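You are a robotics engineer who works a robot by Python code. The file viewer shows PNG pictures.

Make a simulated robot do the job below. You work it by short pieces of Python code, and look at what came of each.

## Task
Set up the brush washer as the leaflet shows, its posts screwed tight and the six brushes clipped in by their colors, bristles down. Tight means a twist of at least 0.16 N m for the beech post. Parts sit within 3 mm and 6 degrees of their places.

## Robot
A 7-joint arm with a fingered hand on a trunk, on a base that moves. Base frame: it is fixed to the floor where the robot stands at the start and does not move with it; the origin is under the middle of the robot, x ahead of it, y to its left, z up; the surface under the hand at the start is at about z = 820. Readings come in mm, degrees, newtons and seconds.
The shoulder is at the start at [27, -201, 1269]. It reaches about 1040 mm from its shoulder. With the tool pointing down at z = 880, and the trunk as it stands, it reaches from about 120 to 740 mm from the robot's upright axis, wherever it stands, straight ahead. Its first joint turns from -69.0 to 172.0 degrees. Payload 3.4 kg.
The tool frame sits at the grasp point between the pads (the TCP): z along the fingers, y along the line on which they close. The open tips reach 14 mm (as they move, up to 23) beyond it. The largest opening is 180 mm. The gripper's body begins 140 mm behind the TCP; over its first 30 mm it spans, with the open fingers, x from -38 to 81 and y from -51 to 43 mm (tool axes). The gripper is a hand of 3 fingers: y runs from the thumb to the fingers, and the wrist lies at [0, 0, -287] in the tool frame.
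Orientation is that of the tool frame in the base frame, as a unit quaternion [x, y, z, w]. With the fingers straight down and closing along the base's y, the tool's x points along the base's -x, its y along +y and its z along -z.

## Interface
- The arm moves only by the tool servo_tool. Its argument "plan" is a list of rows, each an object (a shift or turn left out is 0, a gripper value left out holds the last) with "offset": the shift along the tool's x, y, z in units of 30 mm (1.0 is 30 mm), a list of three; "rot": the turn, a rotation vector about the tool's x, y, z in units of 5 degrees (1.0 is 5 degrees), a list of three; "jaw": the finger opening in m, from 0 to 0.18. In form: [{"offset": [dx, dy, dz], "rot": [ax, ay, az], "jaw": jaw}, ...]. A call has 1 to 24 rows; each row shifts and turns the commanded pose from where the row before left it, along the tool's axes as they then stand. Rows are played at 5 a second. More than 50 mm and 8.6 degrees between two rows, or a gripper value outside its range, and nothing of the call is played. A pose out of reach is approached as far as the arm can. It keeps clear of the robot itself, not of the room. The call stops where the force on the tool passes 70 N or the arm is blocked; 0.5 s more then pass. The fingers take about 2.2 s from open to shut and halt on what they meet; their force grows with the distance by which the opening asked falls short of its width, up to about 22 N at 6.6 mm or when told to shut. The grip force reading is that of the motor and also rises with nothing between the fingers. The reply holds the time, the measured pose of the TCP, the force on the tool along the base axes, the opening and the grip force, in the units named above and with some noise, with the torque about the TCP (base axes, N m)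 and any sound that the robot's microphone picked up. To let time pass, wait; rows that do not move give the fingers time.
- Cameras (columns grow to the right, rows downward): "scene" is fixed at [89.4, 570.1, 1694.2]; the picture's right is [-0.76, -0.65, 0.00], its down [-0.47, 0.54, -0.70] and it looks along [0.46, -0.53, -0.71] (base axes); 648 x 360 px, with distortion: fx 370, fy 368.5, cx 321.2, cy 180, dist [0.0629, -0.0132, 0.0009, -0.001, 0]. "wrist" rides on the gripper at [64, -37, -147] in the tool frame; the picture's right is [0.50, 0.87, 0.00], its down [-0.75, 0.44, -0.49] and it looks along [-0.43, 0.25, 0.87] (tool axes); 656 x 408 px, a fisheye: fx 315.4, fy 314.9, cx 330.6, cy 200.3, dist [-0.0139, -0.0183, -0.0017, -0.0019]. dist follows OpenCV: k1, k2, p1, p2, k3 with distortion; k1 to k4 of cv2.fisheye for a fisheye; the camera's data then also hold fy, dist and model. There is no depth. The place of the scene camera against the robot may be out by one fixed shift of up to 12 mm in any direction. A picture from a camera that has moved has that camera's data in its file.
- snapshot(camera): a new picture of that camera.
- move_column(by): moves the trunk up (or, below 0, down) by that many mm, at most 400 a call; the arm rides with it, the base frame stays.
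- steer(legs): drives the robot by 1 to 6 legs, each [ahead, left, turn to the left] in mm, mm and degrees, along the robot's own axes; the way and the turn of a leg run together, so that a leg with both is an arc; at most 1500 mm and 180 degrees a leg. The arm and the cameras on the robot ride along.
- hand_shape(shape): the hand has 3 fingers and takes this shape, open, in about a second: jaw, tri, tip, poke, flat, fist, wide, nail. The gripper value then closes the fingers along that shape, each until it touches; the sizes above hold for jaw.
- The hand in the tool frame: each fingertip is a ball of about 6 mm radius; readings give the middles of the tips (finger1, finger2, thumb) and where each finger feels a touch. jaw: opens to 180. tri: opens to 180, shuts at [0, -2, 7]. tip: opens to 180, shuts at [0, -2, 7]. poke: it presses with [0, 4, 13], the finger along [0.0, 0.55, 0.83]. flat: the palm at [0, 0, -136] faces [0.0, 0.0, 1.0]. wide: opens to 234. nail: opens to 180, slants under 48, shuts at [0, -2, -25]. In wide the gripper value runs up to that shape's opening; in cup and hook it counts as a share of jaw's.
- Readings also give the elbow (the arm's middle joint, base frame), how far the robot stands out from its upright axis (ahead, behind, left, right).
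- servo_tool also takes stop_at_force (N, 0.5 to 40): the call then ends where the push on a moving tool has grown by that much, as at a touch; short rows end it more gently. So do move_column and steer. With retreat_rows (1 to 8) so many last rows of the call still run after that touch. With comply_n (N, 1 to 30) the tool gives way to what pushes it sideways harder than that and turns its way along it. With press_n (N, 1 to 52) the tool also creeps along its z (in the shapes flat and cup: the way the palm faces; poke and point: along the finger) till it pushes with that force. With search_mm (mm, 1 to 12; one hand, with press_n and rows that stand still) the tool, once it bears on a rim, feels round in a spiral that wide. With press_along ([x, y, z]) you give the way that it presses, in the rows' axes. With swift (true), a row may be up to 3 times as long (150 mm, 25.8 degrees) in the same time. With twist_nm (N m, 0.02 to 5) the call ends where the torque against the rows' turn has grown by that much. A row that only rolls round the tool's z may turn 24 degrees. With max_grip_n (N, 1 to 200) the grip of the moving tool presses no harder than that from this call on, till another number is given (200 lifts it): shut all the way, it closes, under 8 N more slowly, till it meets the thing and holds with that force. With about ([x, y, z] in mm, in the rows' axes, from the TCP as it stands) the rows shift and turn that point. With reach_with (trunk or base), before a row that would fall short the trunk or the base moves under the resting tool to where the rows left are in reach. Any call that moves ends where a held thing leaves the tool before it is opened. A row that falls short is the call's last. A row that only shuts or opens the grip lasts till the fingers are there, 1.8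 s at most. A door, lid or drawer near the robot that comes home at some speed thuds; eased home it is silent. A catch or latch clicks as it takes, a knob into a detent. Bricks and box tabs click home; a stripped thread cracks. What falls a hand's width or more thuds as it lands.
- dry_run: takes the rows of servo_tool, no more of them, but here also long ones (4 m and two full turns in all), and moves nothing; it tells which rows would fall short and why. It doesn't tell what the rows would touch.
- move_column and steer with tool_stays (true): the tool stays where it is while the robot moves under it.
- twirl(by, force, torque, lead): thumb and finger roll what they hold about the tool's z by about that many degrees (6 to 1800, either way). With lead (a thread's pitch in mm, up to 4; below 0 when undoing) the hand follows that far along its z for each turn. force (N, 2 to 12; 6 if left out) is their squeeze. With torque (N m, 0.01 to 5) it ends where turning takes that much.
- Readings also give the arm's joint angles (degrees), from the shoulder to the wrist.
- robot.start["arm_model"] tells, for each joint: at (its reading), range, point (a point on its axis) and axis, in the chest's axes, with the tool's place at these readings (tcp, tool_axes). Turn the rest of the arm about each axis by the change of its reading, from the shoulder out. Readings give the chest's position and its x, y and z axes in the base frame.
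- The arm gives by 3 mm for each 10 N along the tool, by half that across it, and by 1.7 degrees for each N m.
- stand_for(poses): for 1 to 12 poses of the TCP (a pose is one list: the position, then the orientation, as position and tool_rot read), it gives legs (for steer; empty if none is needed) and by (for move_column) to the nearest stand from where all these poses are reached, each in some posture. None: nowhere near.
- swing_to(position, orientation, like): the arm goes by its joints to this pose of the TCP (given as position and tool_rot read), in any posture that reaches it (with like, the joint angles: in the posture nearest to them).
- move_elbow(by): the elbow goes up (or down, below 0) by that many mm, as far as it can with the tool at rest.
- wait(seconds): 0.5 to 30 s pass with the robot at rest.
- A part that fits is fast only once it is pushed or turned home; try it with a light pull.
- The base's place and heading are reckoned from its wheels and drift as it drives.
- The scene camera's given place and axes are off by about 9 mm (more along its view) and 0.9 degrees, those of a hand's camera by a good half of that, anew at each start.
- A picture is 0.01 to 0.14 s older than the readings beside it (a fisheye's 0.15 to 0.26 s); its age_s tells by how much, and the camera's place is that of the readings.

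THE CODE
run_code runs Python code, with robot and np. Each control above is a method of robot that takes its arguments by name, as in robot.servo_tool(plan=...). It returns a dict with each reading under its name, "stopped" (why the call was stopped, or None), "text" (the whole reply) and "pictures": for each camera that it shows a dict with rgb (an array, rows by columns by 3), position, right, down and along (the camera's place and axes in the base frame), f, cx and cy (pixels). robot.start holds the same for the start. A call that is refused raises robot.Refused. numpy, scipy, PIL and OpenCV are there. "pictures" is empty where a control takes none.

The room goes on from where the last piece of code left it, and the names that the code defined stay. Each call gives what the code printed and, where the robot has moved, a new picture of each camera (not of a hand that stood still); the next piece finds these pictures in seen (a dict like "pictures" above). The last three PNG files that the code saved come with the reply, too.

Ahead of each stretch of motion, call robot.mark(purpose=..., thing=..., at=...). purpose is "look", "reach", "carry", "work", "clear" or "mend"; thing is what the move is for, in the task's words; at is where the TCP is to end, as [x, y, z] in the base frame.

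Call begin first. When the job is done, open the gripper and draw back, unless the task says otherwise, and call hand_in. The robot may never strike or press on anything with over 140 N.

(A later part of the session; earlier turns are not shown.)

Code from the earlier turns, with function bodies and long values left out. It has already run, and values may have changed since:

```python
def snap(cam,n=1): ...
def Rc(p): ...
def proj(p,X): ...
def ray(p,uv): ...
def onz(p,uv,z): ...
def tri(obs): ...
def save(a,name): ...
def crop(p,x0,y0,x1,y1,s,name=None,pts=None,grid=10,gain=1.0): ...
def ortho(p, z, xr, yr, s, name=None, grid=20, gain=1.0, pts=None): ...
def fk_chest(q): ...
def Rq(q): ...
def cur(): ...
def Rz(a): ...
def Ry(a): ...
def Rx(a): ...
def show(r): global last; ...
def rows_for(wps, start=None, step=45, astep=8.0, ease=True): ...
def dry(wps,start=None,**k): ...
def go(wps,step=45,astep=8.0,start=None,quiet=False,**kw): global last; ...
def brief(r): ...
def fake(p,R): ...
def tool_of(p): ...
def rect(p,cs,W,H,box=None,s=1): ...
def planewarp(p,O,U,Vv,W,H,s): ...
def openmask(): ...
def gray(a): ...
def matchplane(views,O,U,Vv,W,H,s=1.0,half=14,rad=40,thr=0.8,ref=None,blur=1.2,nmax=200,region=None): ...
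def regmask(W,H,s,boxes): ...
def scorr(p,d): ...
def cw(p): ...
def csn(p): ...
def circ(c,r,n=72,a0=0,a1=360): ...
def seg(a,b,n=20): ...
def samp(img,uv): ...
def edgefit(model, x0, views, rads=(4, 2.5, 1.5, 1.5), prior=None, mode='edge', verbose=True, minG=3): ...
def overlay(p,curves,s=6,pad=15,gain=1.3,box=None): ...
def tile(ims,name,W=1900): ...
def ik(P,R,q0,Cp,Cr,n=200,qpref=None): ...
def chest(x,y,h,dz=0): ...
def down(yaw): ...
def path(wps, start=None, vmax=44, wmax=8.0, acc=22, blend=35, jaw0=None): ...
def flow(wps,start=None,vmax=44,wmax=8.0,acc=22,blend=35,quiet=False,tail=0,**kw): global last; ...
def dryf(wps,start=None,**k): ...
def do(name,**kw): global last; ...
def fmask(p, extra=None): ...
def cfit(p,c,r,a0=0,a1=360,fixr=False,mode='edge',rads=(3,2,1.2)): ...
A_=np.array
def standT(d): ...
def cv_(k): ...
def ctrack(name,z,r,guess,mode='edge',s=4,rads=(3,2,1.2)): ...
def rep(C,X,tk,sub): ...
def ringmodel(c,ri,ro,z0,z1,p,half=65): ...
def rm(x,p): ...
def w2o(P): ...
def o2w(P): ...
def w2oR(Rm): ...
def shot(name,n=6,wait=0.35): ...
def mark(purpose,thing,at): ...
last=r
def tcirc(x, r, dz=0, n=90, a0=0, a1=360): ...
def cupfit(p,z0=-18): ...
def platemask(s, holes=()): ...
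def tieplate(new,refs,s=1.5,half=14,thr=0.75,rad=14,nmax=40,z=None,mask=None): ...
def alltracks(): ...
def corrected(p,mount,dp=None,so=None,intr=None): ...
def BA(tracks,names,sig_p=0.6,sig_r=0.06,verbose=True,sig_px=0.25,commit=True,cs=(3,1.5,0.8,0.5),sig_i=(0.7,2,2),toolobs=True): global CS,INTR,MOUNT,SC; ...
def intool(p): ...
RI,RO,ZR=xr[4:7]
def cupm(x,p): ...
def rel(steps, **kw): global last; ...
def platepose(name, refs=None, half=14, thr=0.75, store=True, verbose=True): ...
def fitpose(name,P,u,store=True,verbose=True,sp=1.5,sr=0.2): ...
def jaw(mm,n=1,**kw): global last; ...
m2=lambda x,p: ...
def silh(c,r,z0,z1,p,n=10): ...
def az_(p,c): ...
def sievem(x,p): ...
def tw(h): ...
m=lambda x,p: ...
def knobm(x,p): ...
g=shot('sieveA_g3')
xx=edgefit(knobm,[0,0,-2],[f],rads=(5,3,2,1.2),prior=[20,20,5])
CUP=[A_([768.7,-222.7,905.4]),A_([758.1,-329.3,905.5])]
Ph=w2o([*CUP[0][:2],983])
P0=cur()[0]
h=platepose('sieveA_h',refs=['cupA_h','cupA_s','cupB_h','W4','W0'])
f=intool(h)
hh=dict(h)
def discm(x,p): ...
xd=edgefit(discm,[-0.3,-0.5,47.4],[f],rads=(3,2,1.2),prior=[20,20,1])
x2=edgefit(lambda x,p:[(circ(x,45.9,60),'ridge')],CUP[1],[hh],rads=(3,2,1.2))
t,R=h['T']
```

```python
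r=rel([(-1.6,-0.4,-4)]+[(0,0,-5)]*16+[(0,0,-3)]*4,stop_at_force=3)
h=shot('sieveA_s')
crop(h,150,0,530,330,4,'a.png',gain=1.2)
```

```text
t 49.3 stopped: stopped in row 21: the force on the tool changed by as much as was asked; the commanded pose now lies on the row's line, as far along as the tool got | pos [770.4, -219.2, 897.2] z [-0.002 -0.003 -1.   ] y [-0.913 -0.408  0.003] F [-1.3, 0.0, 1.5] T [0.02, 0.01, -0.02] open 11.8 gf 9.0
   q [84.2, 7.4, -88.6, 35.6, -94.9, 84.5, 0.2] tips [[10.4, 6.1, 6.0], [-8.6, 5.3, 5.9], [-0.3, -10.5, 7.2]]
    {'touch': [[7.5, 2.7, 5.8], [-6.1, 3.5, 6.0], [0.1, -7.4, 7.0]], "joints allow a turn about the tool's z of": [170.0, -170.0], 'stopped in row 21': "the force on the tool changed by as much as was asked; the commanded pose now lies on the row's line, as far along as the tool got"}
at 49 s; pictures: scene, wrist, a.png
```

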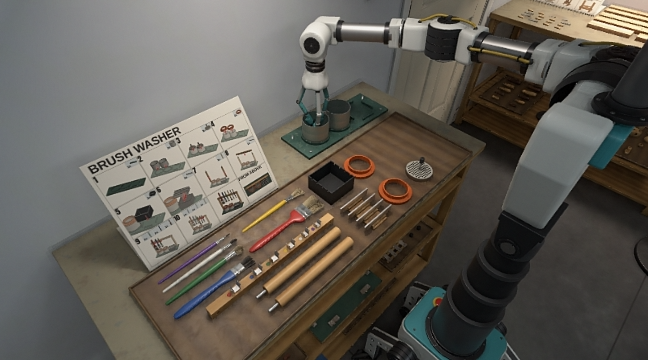

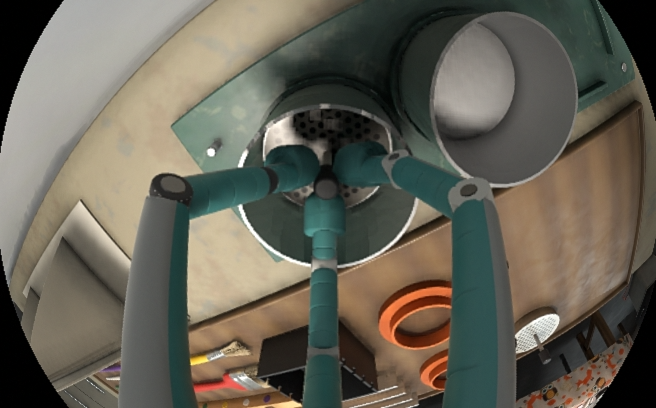

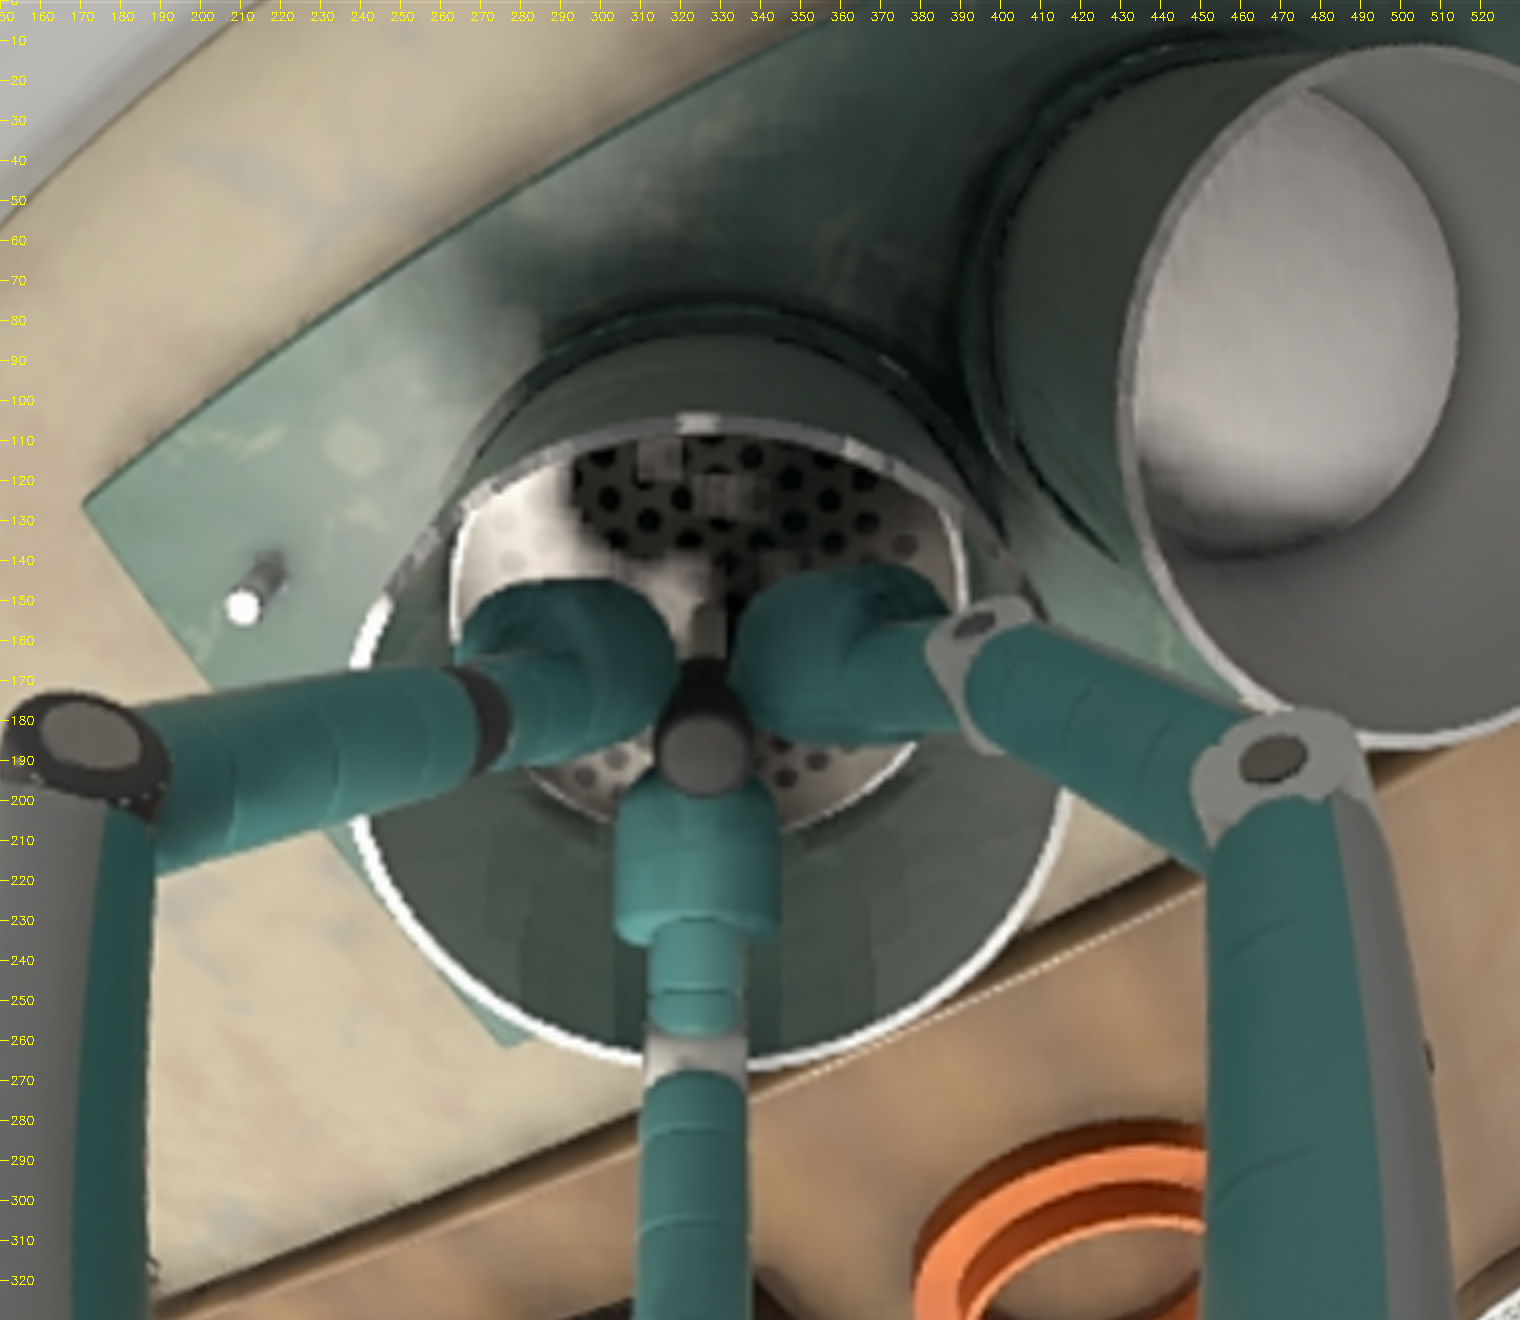

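```python
hq=cv_('sieveA_h'); hq.pop('mask')
print('cup floor',edgefit(lambda x,p:[circ((759,-329.5,x[0]),44.7,30,150,290)],[835.],[hq],rads=(3,2,1.2)))
P0=cur()[0]
mark('clear','sieve',P0+[0,0,60])
jaw(30)
Pg=w2o([396.5,-308.3,886])
mark('reach','sieve',Pg)
flow([(P0+[0,0,68],None,30),(Pg+[0,0,75],down(114),34),(Pg+[0,0,26],None)],blend=25,acc=15,vmax=42)
h=shot('sieveB_a'); f=intool(h); f.pop('mask')
xx=edgefit(knobm,[0,0,23.5],[f],rads=(7,5,3,2,1.2),prior=[20,20,5])
crop(h,220,60,440,240,7,'a.png',grid=20,gain=1.3,pts=proj(f,np.vstack(knobm(xx,f)+[np.array(last['fingertips'])])))
```

```text
[833.6] n 29 med 0.39
cup floor [833.64514001]
t 50.9 stopped: None | pos [770.9, -219.1, 895.9] z [-0.002 -0.003 -1.   ] y [-0.913 -0.408  0.003] F [0.9, 0.0, 0.8] T [-0.03, -0.01, -0.02] open 30.7 gf 0.1
   q [84.2, 7.5, -88.7, 35.8, -94.9, 84.5, 0.3] tips [[17.1, 10.4, 7.2], [-17.9, 10.7, 6.7], [-0.2, -21.7, 6.4]]
    {'mean force': [-0.31, 0.43, 0.66], 'touch': [[39.3, 21.5, -10.0], None, None], "joints allow a turn about the tool's z of": [170.0, -170.0]}
t 54.4 stopped: None | pos [397.5, -307.0, 912.4] z [-0.001 -0.002 -1.   ] y [-0.914 -0.407  0.002] F [0.2, 0.4, 0.2] T [0.01, 0.03, 0.0] open 33.4 gf 0.1
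   q [80.3, 52.1, -89.9, 127.2, -100.7, 87.6, 47.3] tips [[20.4, 12.1, 7.6], [-19.8, 11.3, 7.5], [0.0, -22.7, 6.8]]
    {"joints allow a turn about the tool's z of": [130.0, -220.0]}
[-0.6 -3.5 24. ] n 55 med 0.1
at 54 s; pictures: scene, wrist, a.png
```

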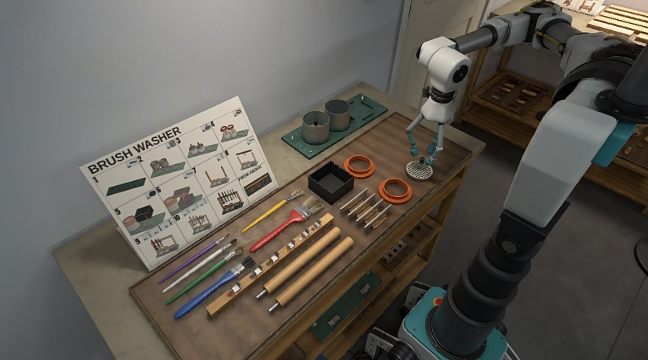

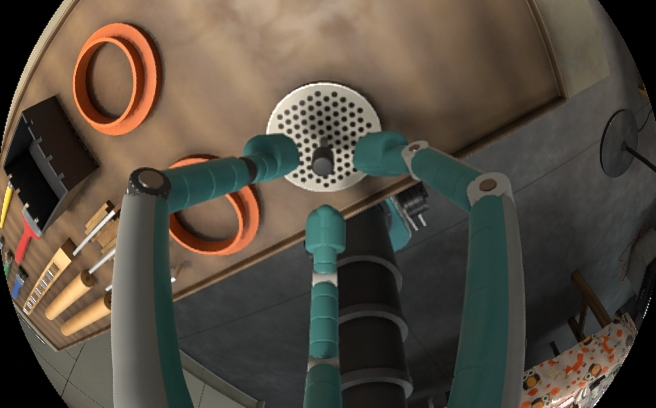

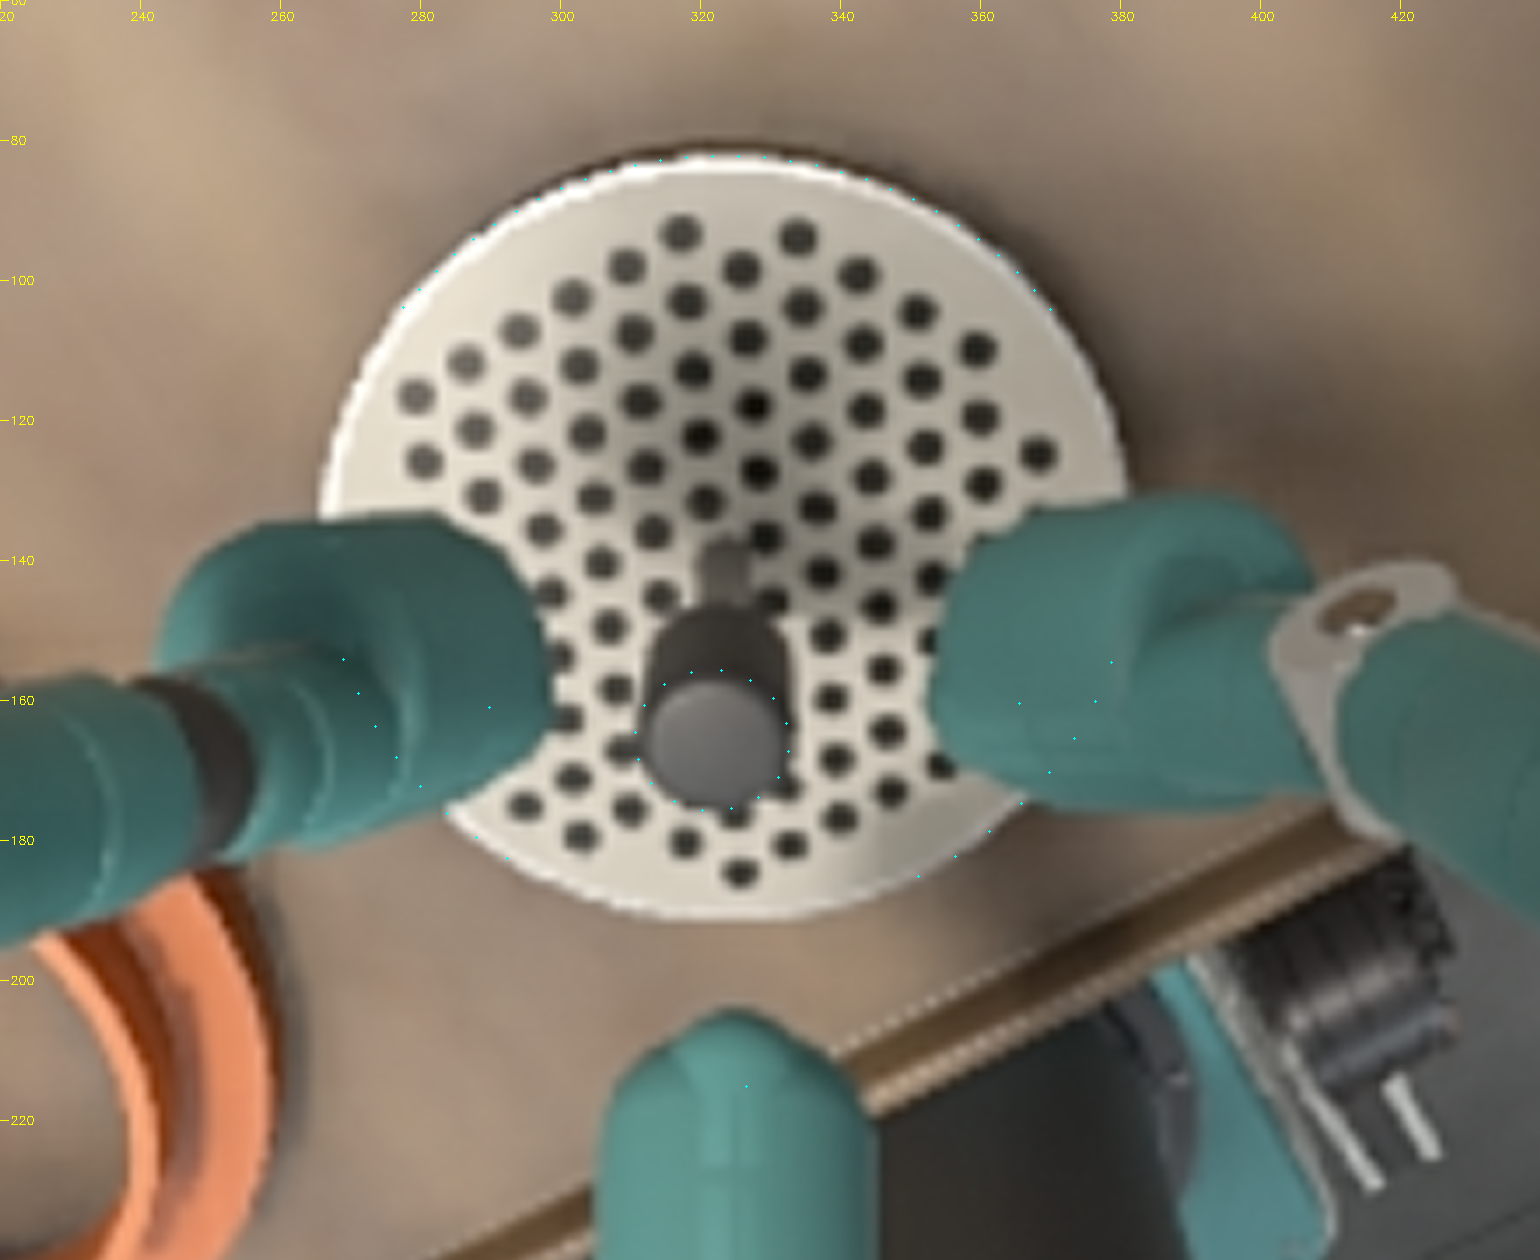

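```python
def tmove(d,n=3,jaw_=None,**kw):
    # shift by d in the tool frame; sideways part first
    global last
    d=np.array(d,float); rows=[]
    fr=np.diff(np.r_[0,(1-np.cos(np.pi*np.arange(1,n+1)/n))/2]); fl=np.r_[[0.6,0.4],np.zeros(n)][:n] if n>1 else [1.]
    for a,b in zip(fr,fl):
        row={'offset':[d[0]*b/30,d[1]*b/30,d[2]*a/30]}
        if jaw_ is not None: row['jaw']=jaw_/1000
        rows.append(row)
    r=robot.servo_tool(plan=rows,**kw); last=r; brief(r); return r
tmove([-0.6,-3.5,26.3],4)
g=shot('sieveB_g'); f=intool(g); f.pop('mask')
xx=edgefit(knobm,[0,0,-2],[f],rads=(5,3,2,1.2),prior=[20,20,5])
if np.hypot(xx[0],xx[1])>1.3: tmove([xx[0],xx[1],0],1)
jaw(8,2,max_grip_n=10)
if 'touch' in last and all(t is not None for t in last['touch']) and last['opening']>8:
    Ph=w2o([*CUP[1][:2],982]); mark('carry','sieve',Ph); P0=cur()[0]
    flow([(P0+[0,0,70],None),(Ph+[-110,0,17],down(114)),(Ph,None)],vmax=38,acc=10)
    h=shot('sieveB_h')
    crop(h,0,0,656,408,2.8,'b.png',grid=20,gain=1.3)
```

```text
t 55.7 stopped: None | pos [399.2, -306.4, 886.8] z [-0.001 -0.002 -1.   ] y [-0.914 -0.407  0.002] F [-0.3, 0.1, -0.1] T [0.01, -0.01, -0.02] open 33.4 gf 0.1
   q [79.1, 51.5, -92.5, 125.8, -103.4, 85.1, 46.9] tips [[20.4, 12.1, 7.6], [-19.8, 11.3, 7.5], [0.0, -22.7, 6.8]]
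    {"joints allow a turn about the tool's z of": [130.0, -220.0]}
[-0.7 -0.  -2.9] n 55 med 0.12
t 56.8 stopped: None | pos [398.8, -306.1, 886.6] z [-0.001 -0.002 -1.   ] y [-0.914 -0.407  0.002] F [0.0, -0.2, 0.0] T [0.0, 0.01, 0.03] open 14.4 gf 9.8
   q [79.1, 51.5, -92.5, 125.9, -103.4, 85.1, 47.0] tips [[8.9, 4.5, 5.5], [-8.4, 4.9, 5.5], [-0.2, -11.8, 6.0]]
    {'mean force': [0.02, -0.32, 0.21], 'touch': [[5.8, 3.1, 6.2], [-4.6, 1.9, 6.0], [-0.1, -7.9, 6.1]], "joints allow a turn about the tool's z of": [130.0, -220.0]}
t 60.3 stopped: None | pos [760.2, -324.9, 979.9] z [ 0. -0. -1.] y [-0.913 -0.408  0.   ] F [0.2, 0.0, -0.4] T [0.04, 0.01, 0.02] open 14.3 gf 9.7
   q [89.2, 21.5, -85.2, 47.1, -94.3, 91.6, -2.7] tips [[9.3, 6.3, 6.0], [-8.0, 4.8, 6.6], [-0.4, -11.1, 5.5]]
    {'touch': [[6.4, 3.3, 6.6], [-4.3, 2.7, 6.3], [0.1, -7.5, 6.1]], "joints allow a turn about the tool's z of": [170.0, -160.0]}
at 60 s; pictures: scene, wrist, b.png
```

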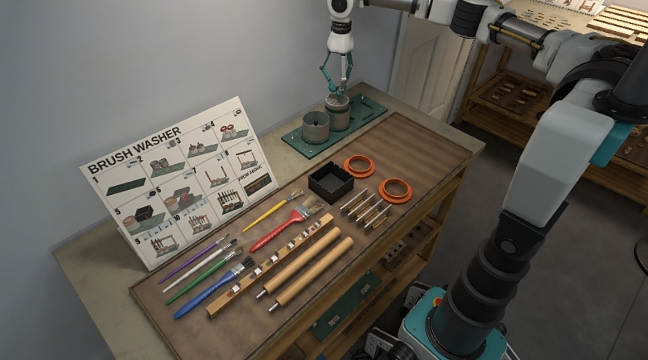

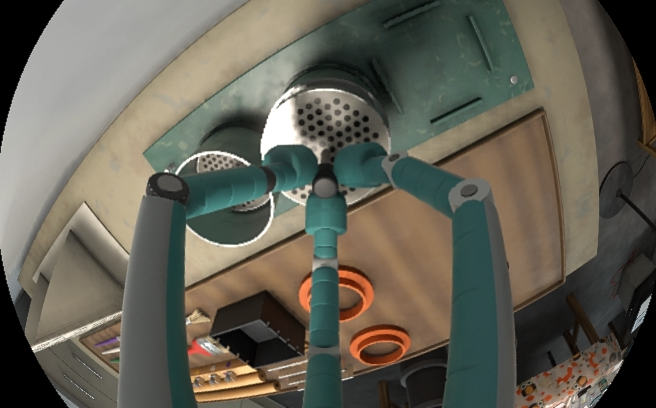

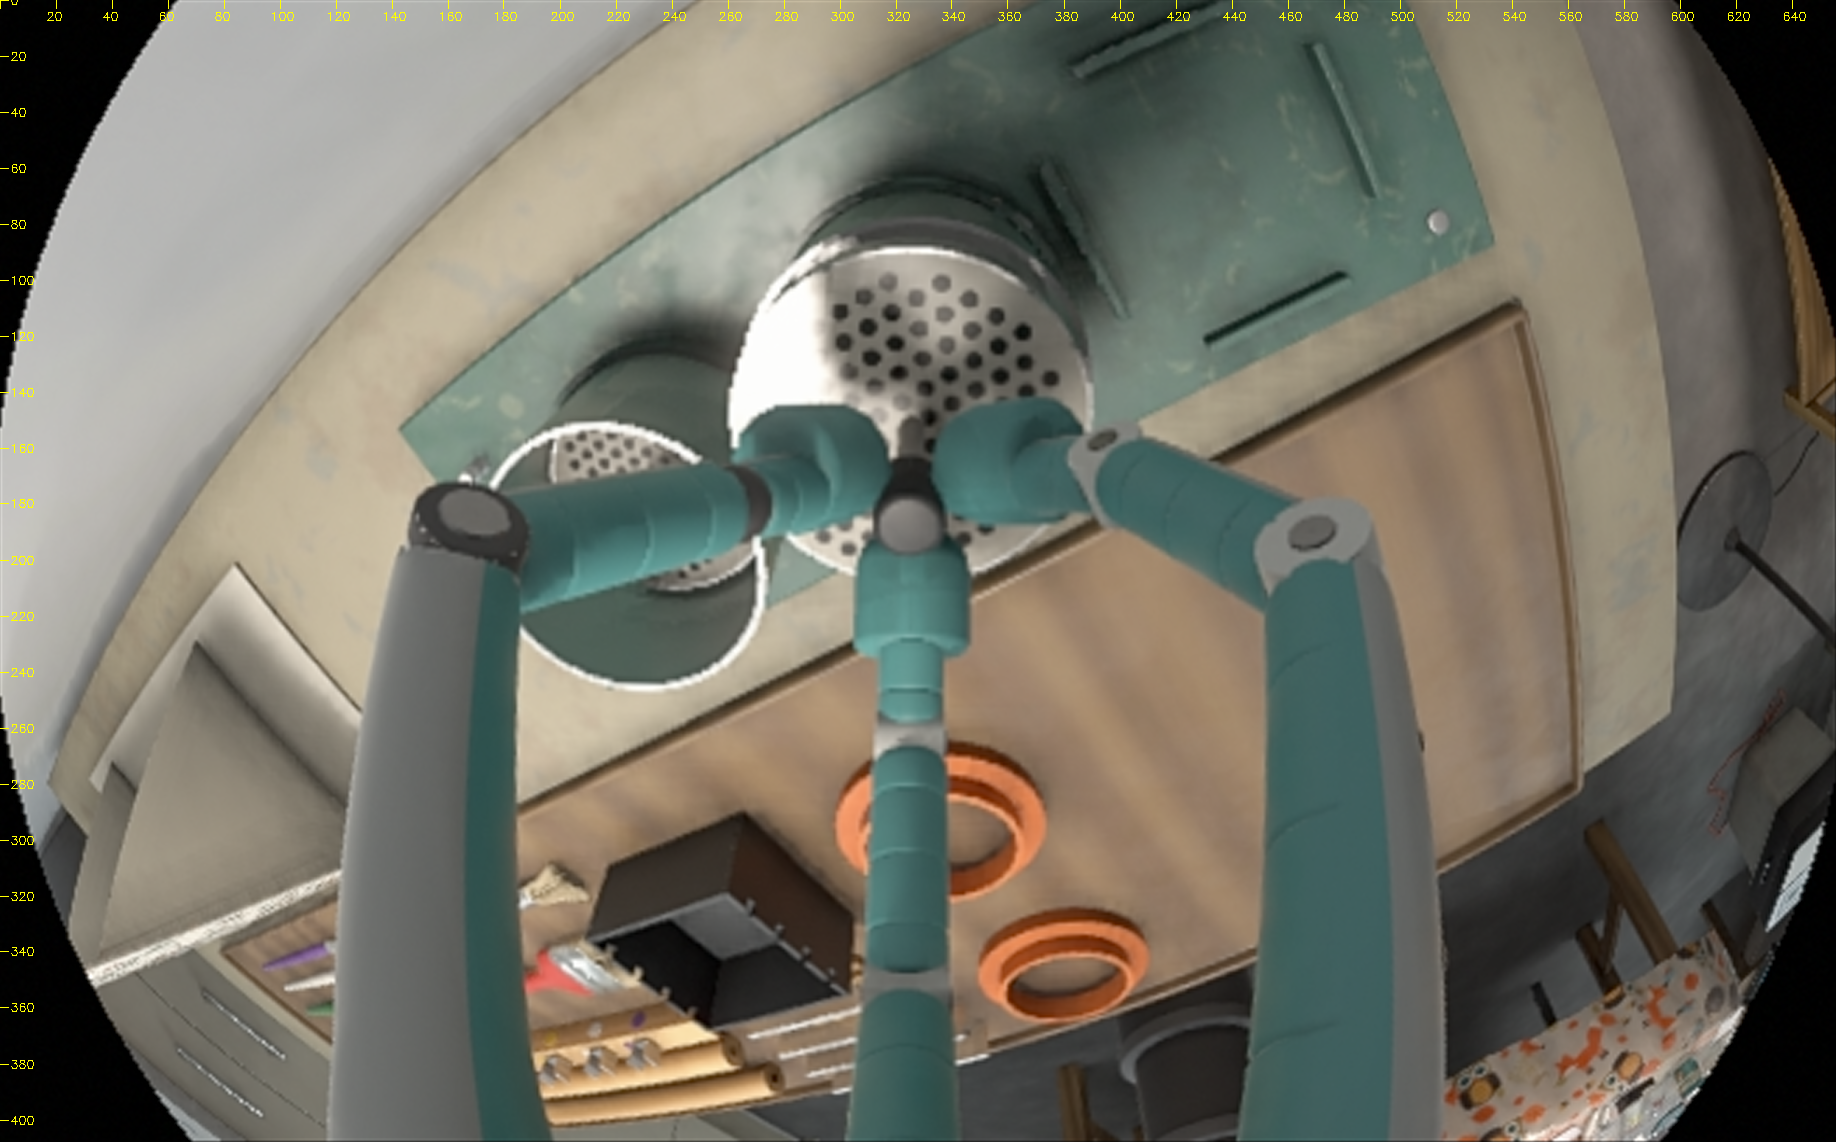

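```python
f=intool(h); f.pop('mask'); hh=dict(h); hh.pop('mask')
xd=edgefit(discm,[-0.3,-1.2,47.4],[f],rads=(3,2,1.2),prior=[20,20,1])
x2=edgefit(lambda x,p:[(circ(x,45.9,30,150,270),'ridge'),(circ(x,45.9,20,-40,30),'ridge')],CUP[0],[hh],rads=(3,2,1.2))
t,R=h['T']; print('disc',(t+R@xd).round(1),'cup',CUP[1])
x1=edgefit(lambda x,p:[(circ((x[0],x[1],905.4),47,30,-80,30),'edge')],CUP[1][:2],[hh],rads=(2,1.2))
crop(h,160,40,420,260,7,'a.png',gain=1.2,pts=proj(h,np.vstack([t+np.vstack(discm(xd,f))@R.T,circ(x2,45.9),circ(CUP[1],47)])))
tile([ortho(cv_(k),ZR,(660,850),(-550,-350),4.5,gain=1.4,grid=10) for k in ('sieveB_h','cupB_h')],'b.png')
```

```text
[ 0.2 -2.2 46.6] n 46 med 0.19
[ 771.1 -223.4  905.3] n 42 med 0.15
disc [ 762.2 -328.7  933.4] cup [ 758.1 -329.3  905.5]
[ 758.9 -329.8] n 22 med 0.37
at 60 s; pictures: a.png, b.png
```

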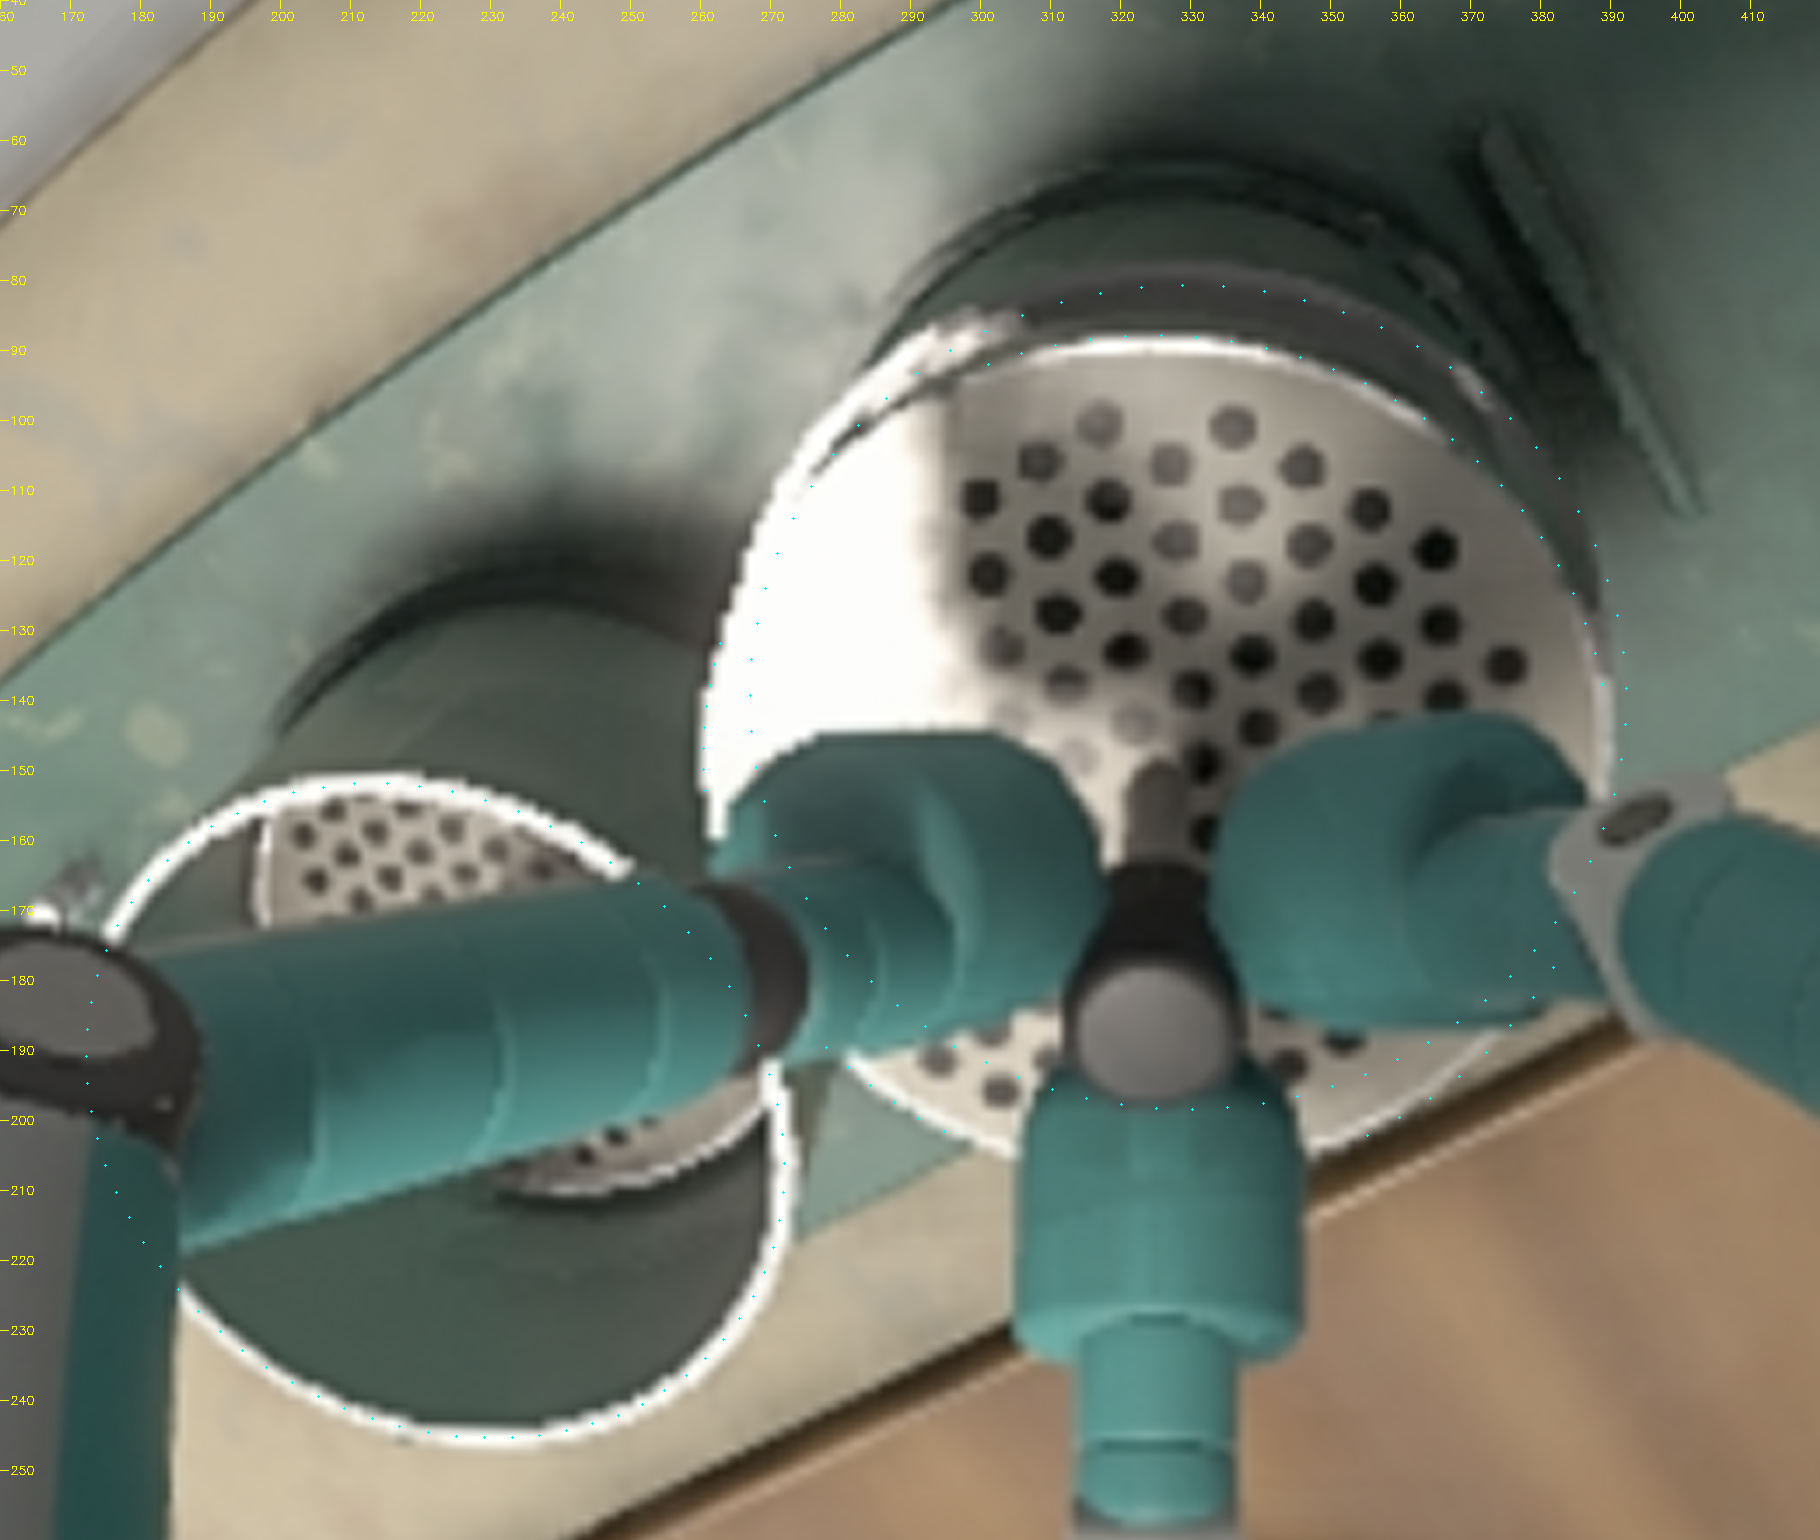

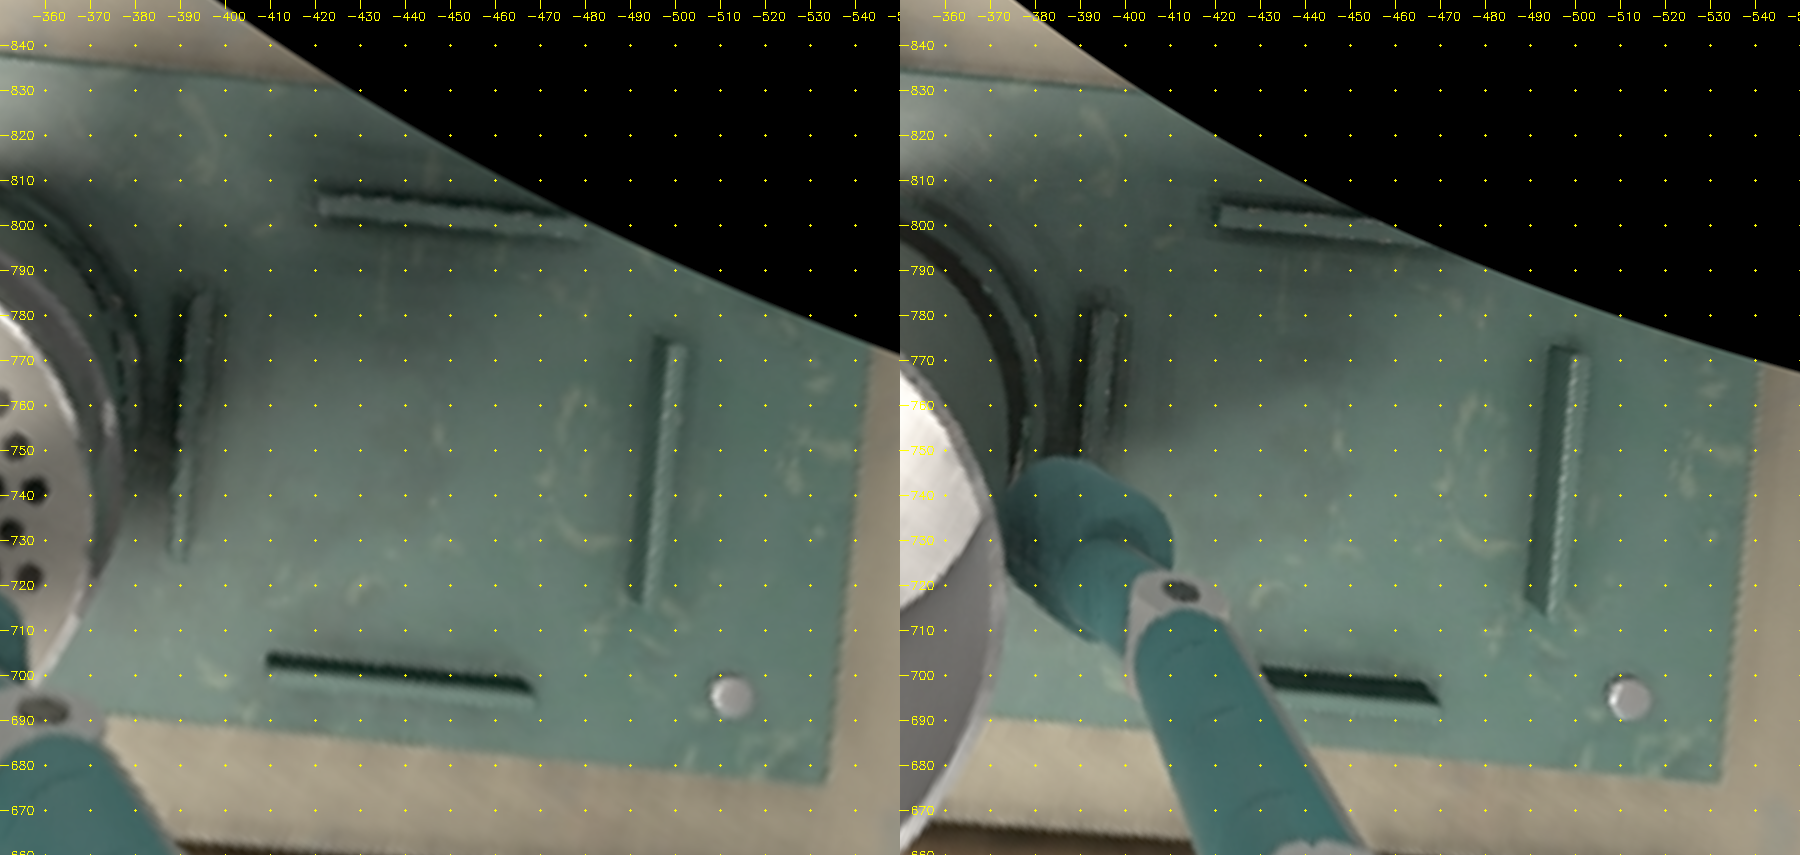

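```python
r=rel([(-1.7,-1.2,-4)]+[(0,0,-5)]*16+[(0,0,-3)]*4,stop_at_force=3)
h=shot('sieveB_s')
crop(h,150,0,530,330,4,'a.png',gain=1.2)
def colm(x,p):
    c=x[:2]; a=az_(p,c)
    # x: cx,cy, z neck top, r neck out, r in, z flange top, r flange, z bottom
    return [circ((*c,x[2]),x[3],40),circ((*c,x[2]),x[4],40),circ((*c,x[5]),x[6],30,a-110,a+110),circ((*c,x[7]),x[6],20,a-55,a+55),circ((*c,x[5]),x[3],20,a-55,a+55)]
vs=[cv_(k) for k in ('cupA_h','sieveA_h','sieveA_g2','sieveB_a','W3')]
xa=edgefit(colm,[556.5,-198,847,38.8,36.3,835,50,826],vs,rads=(3,2,1.5,1.2),prior=[20]*8)
tile([overlay(v,colm(xa,v)+[circ((*xa[:2],xa[7]),xa[4],20,az_(v,xa)+130,az_(v,xa)+230)],s=6,pad=6) for v in vs],'b.png')
```

```text
t 64.9 stopped: stopped in row 20: the force on the tool changed by as much as was asked; the commanded pose now lies on the row's line, as far along as the tool got | pos [759.2, -326.6, 896.0] z [ 0.001  0.002 -1.   ] y [-0.913 -0.408 -0.002] F [-0.1, 0.4, 0.8] T [0.0, 0.01, 0.0] open 14.3 gf 10.3
   q [82.9, 21.0, -86.5, 45.8, -96.2, 84.8, -3.3] tips [[9.1, 4.4, 5.9], [-8.1, 3.4, 5.8], [-0.1, -12.4, 5.2]]
    {'touch': [[5.7, 2.4, 5.5], [-4.9, 2.5, 6.5], [-0.4, -9.0, 5.7]], "joints allow a turn about the tool's z of": [170.0, -160.0], 'stopped in row 20': "the force on the tool changed by as much as was asked; the commanded pose now lies on the row's line, as far along as the tool got"}
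[ 556.5 -197.   844.4   37.7   37.2  832.6   50.4  822.4] n 507 med 0.44
at 65 s; pictures: scene, wrist, a.png, b.png
```

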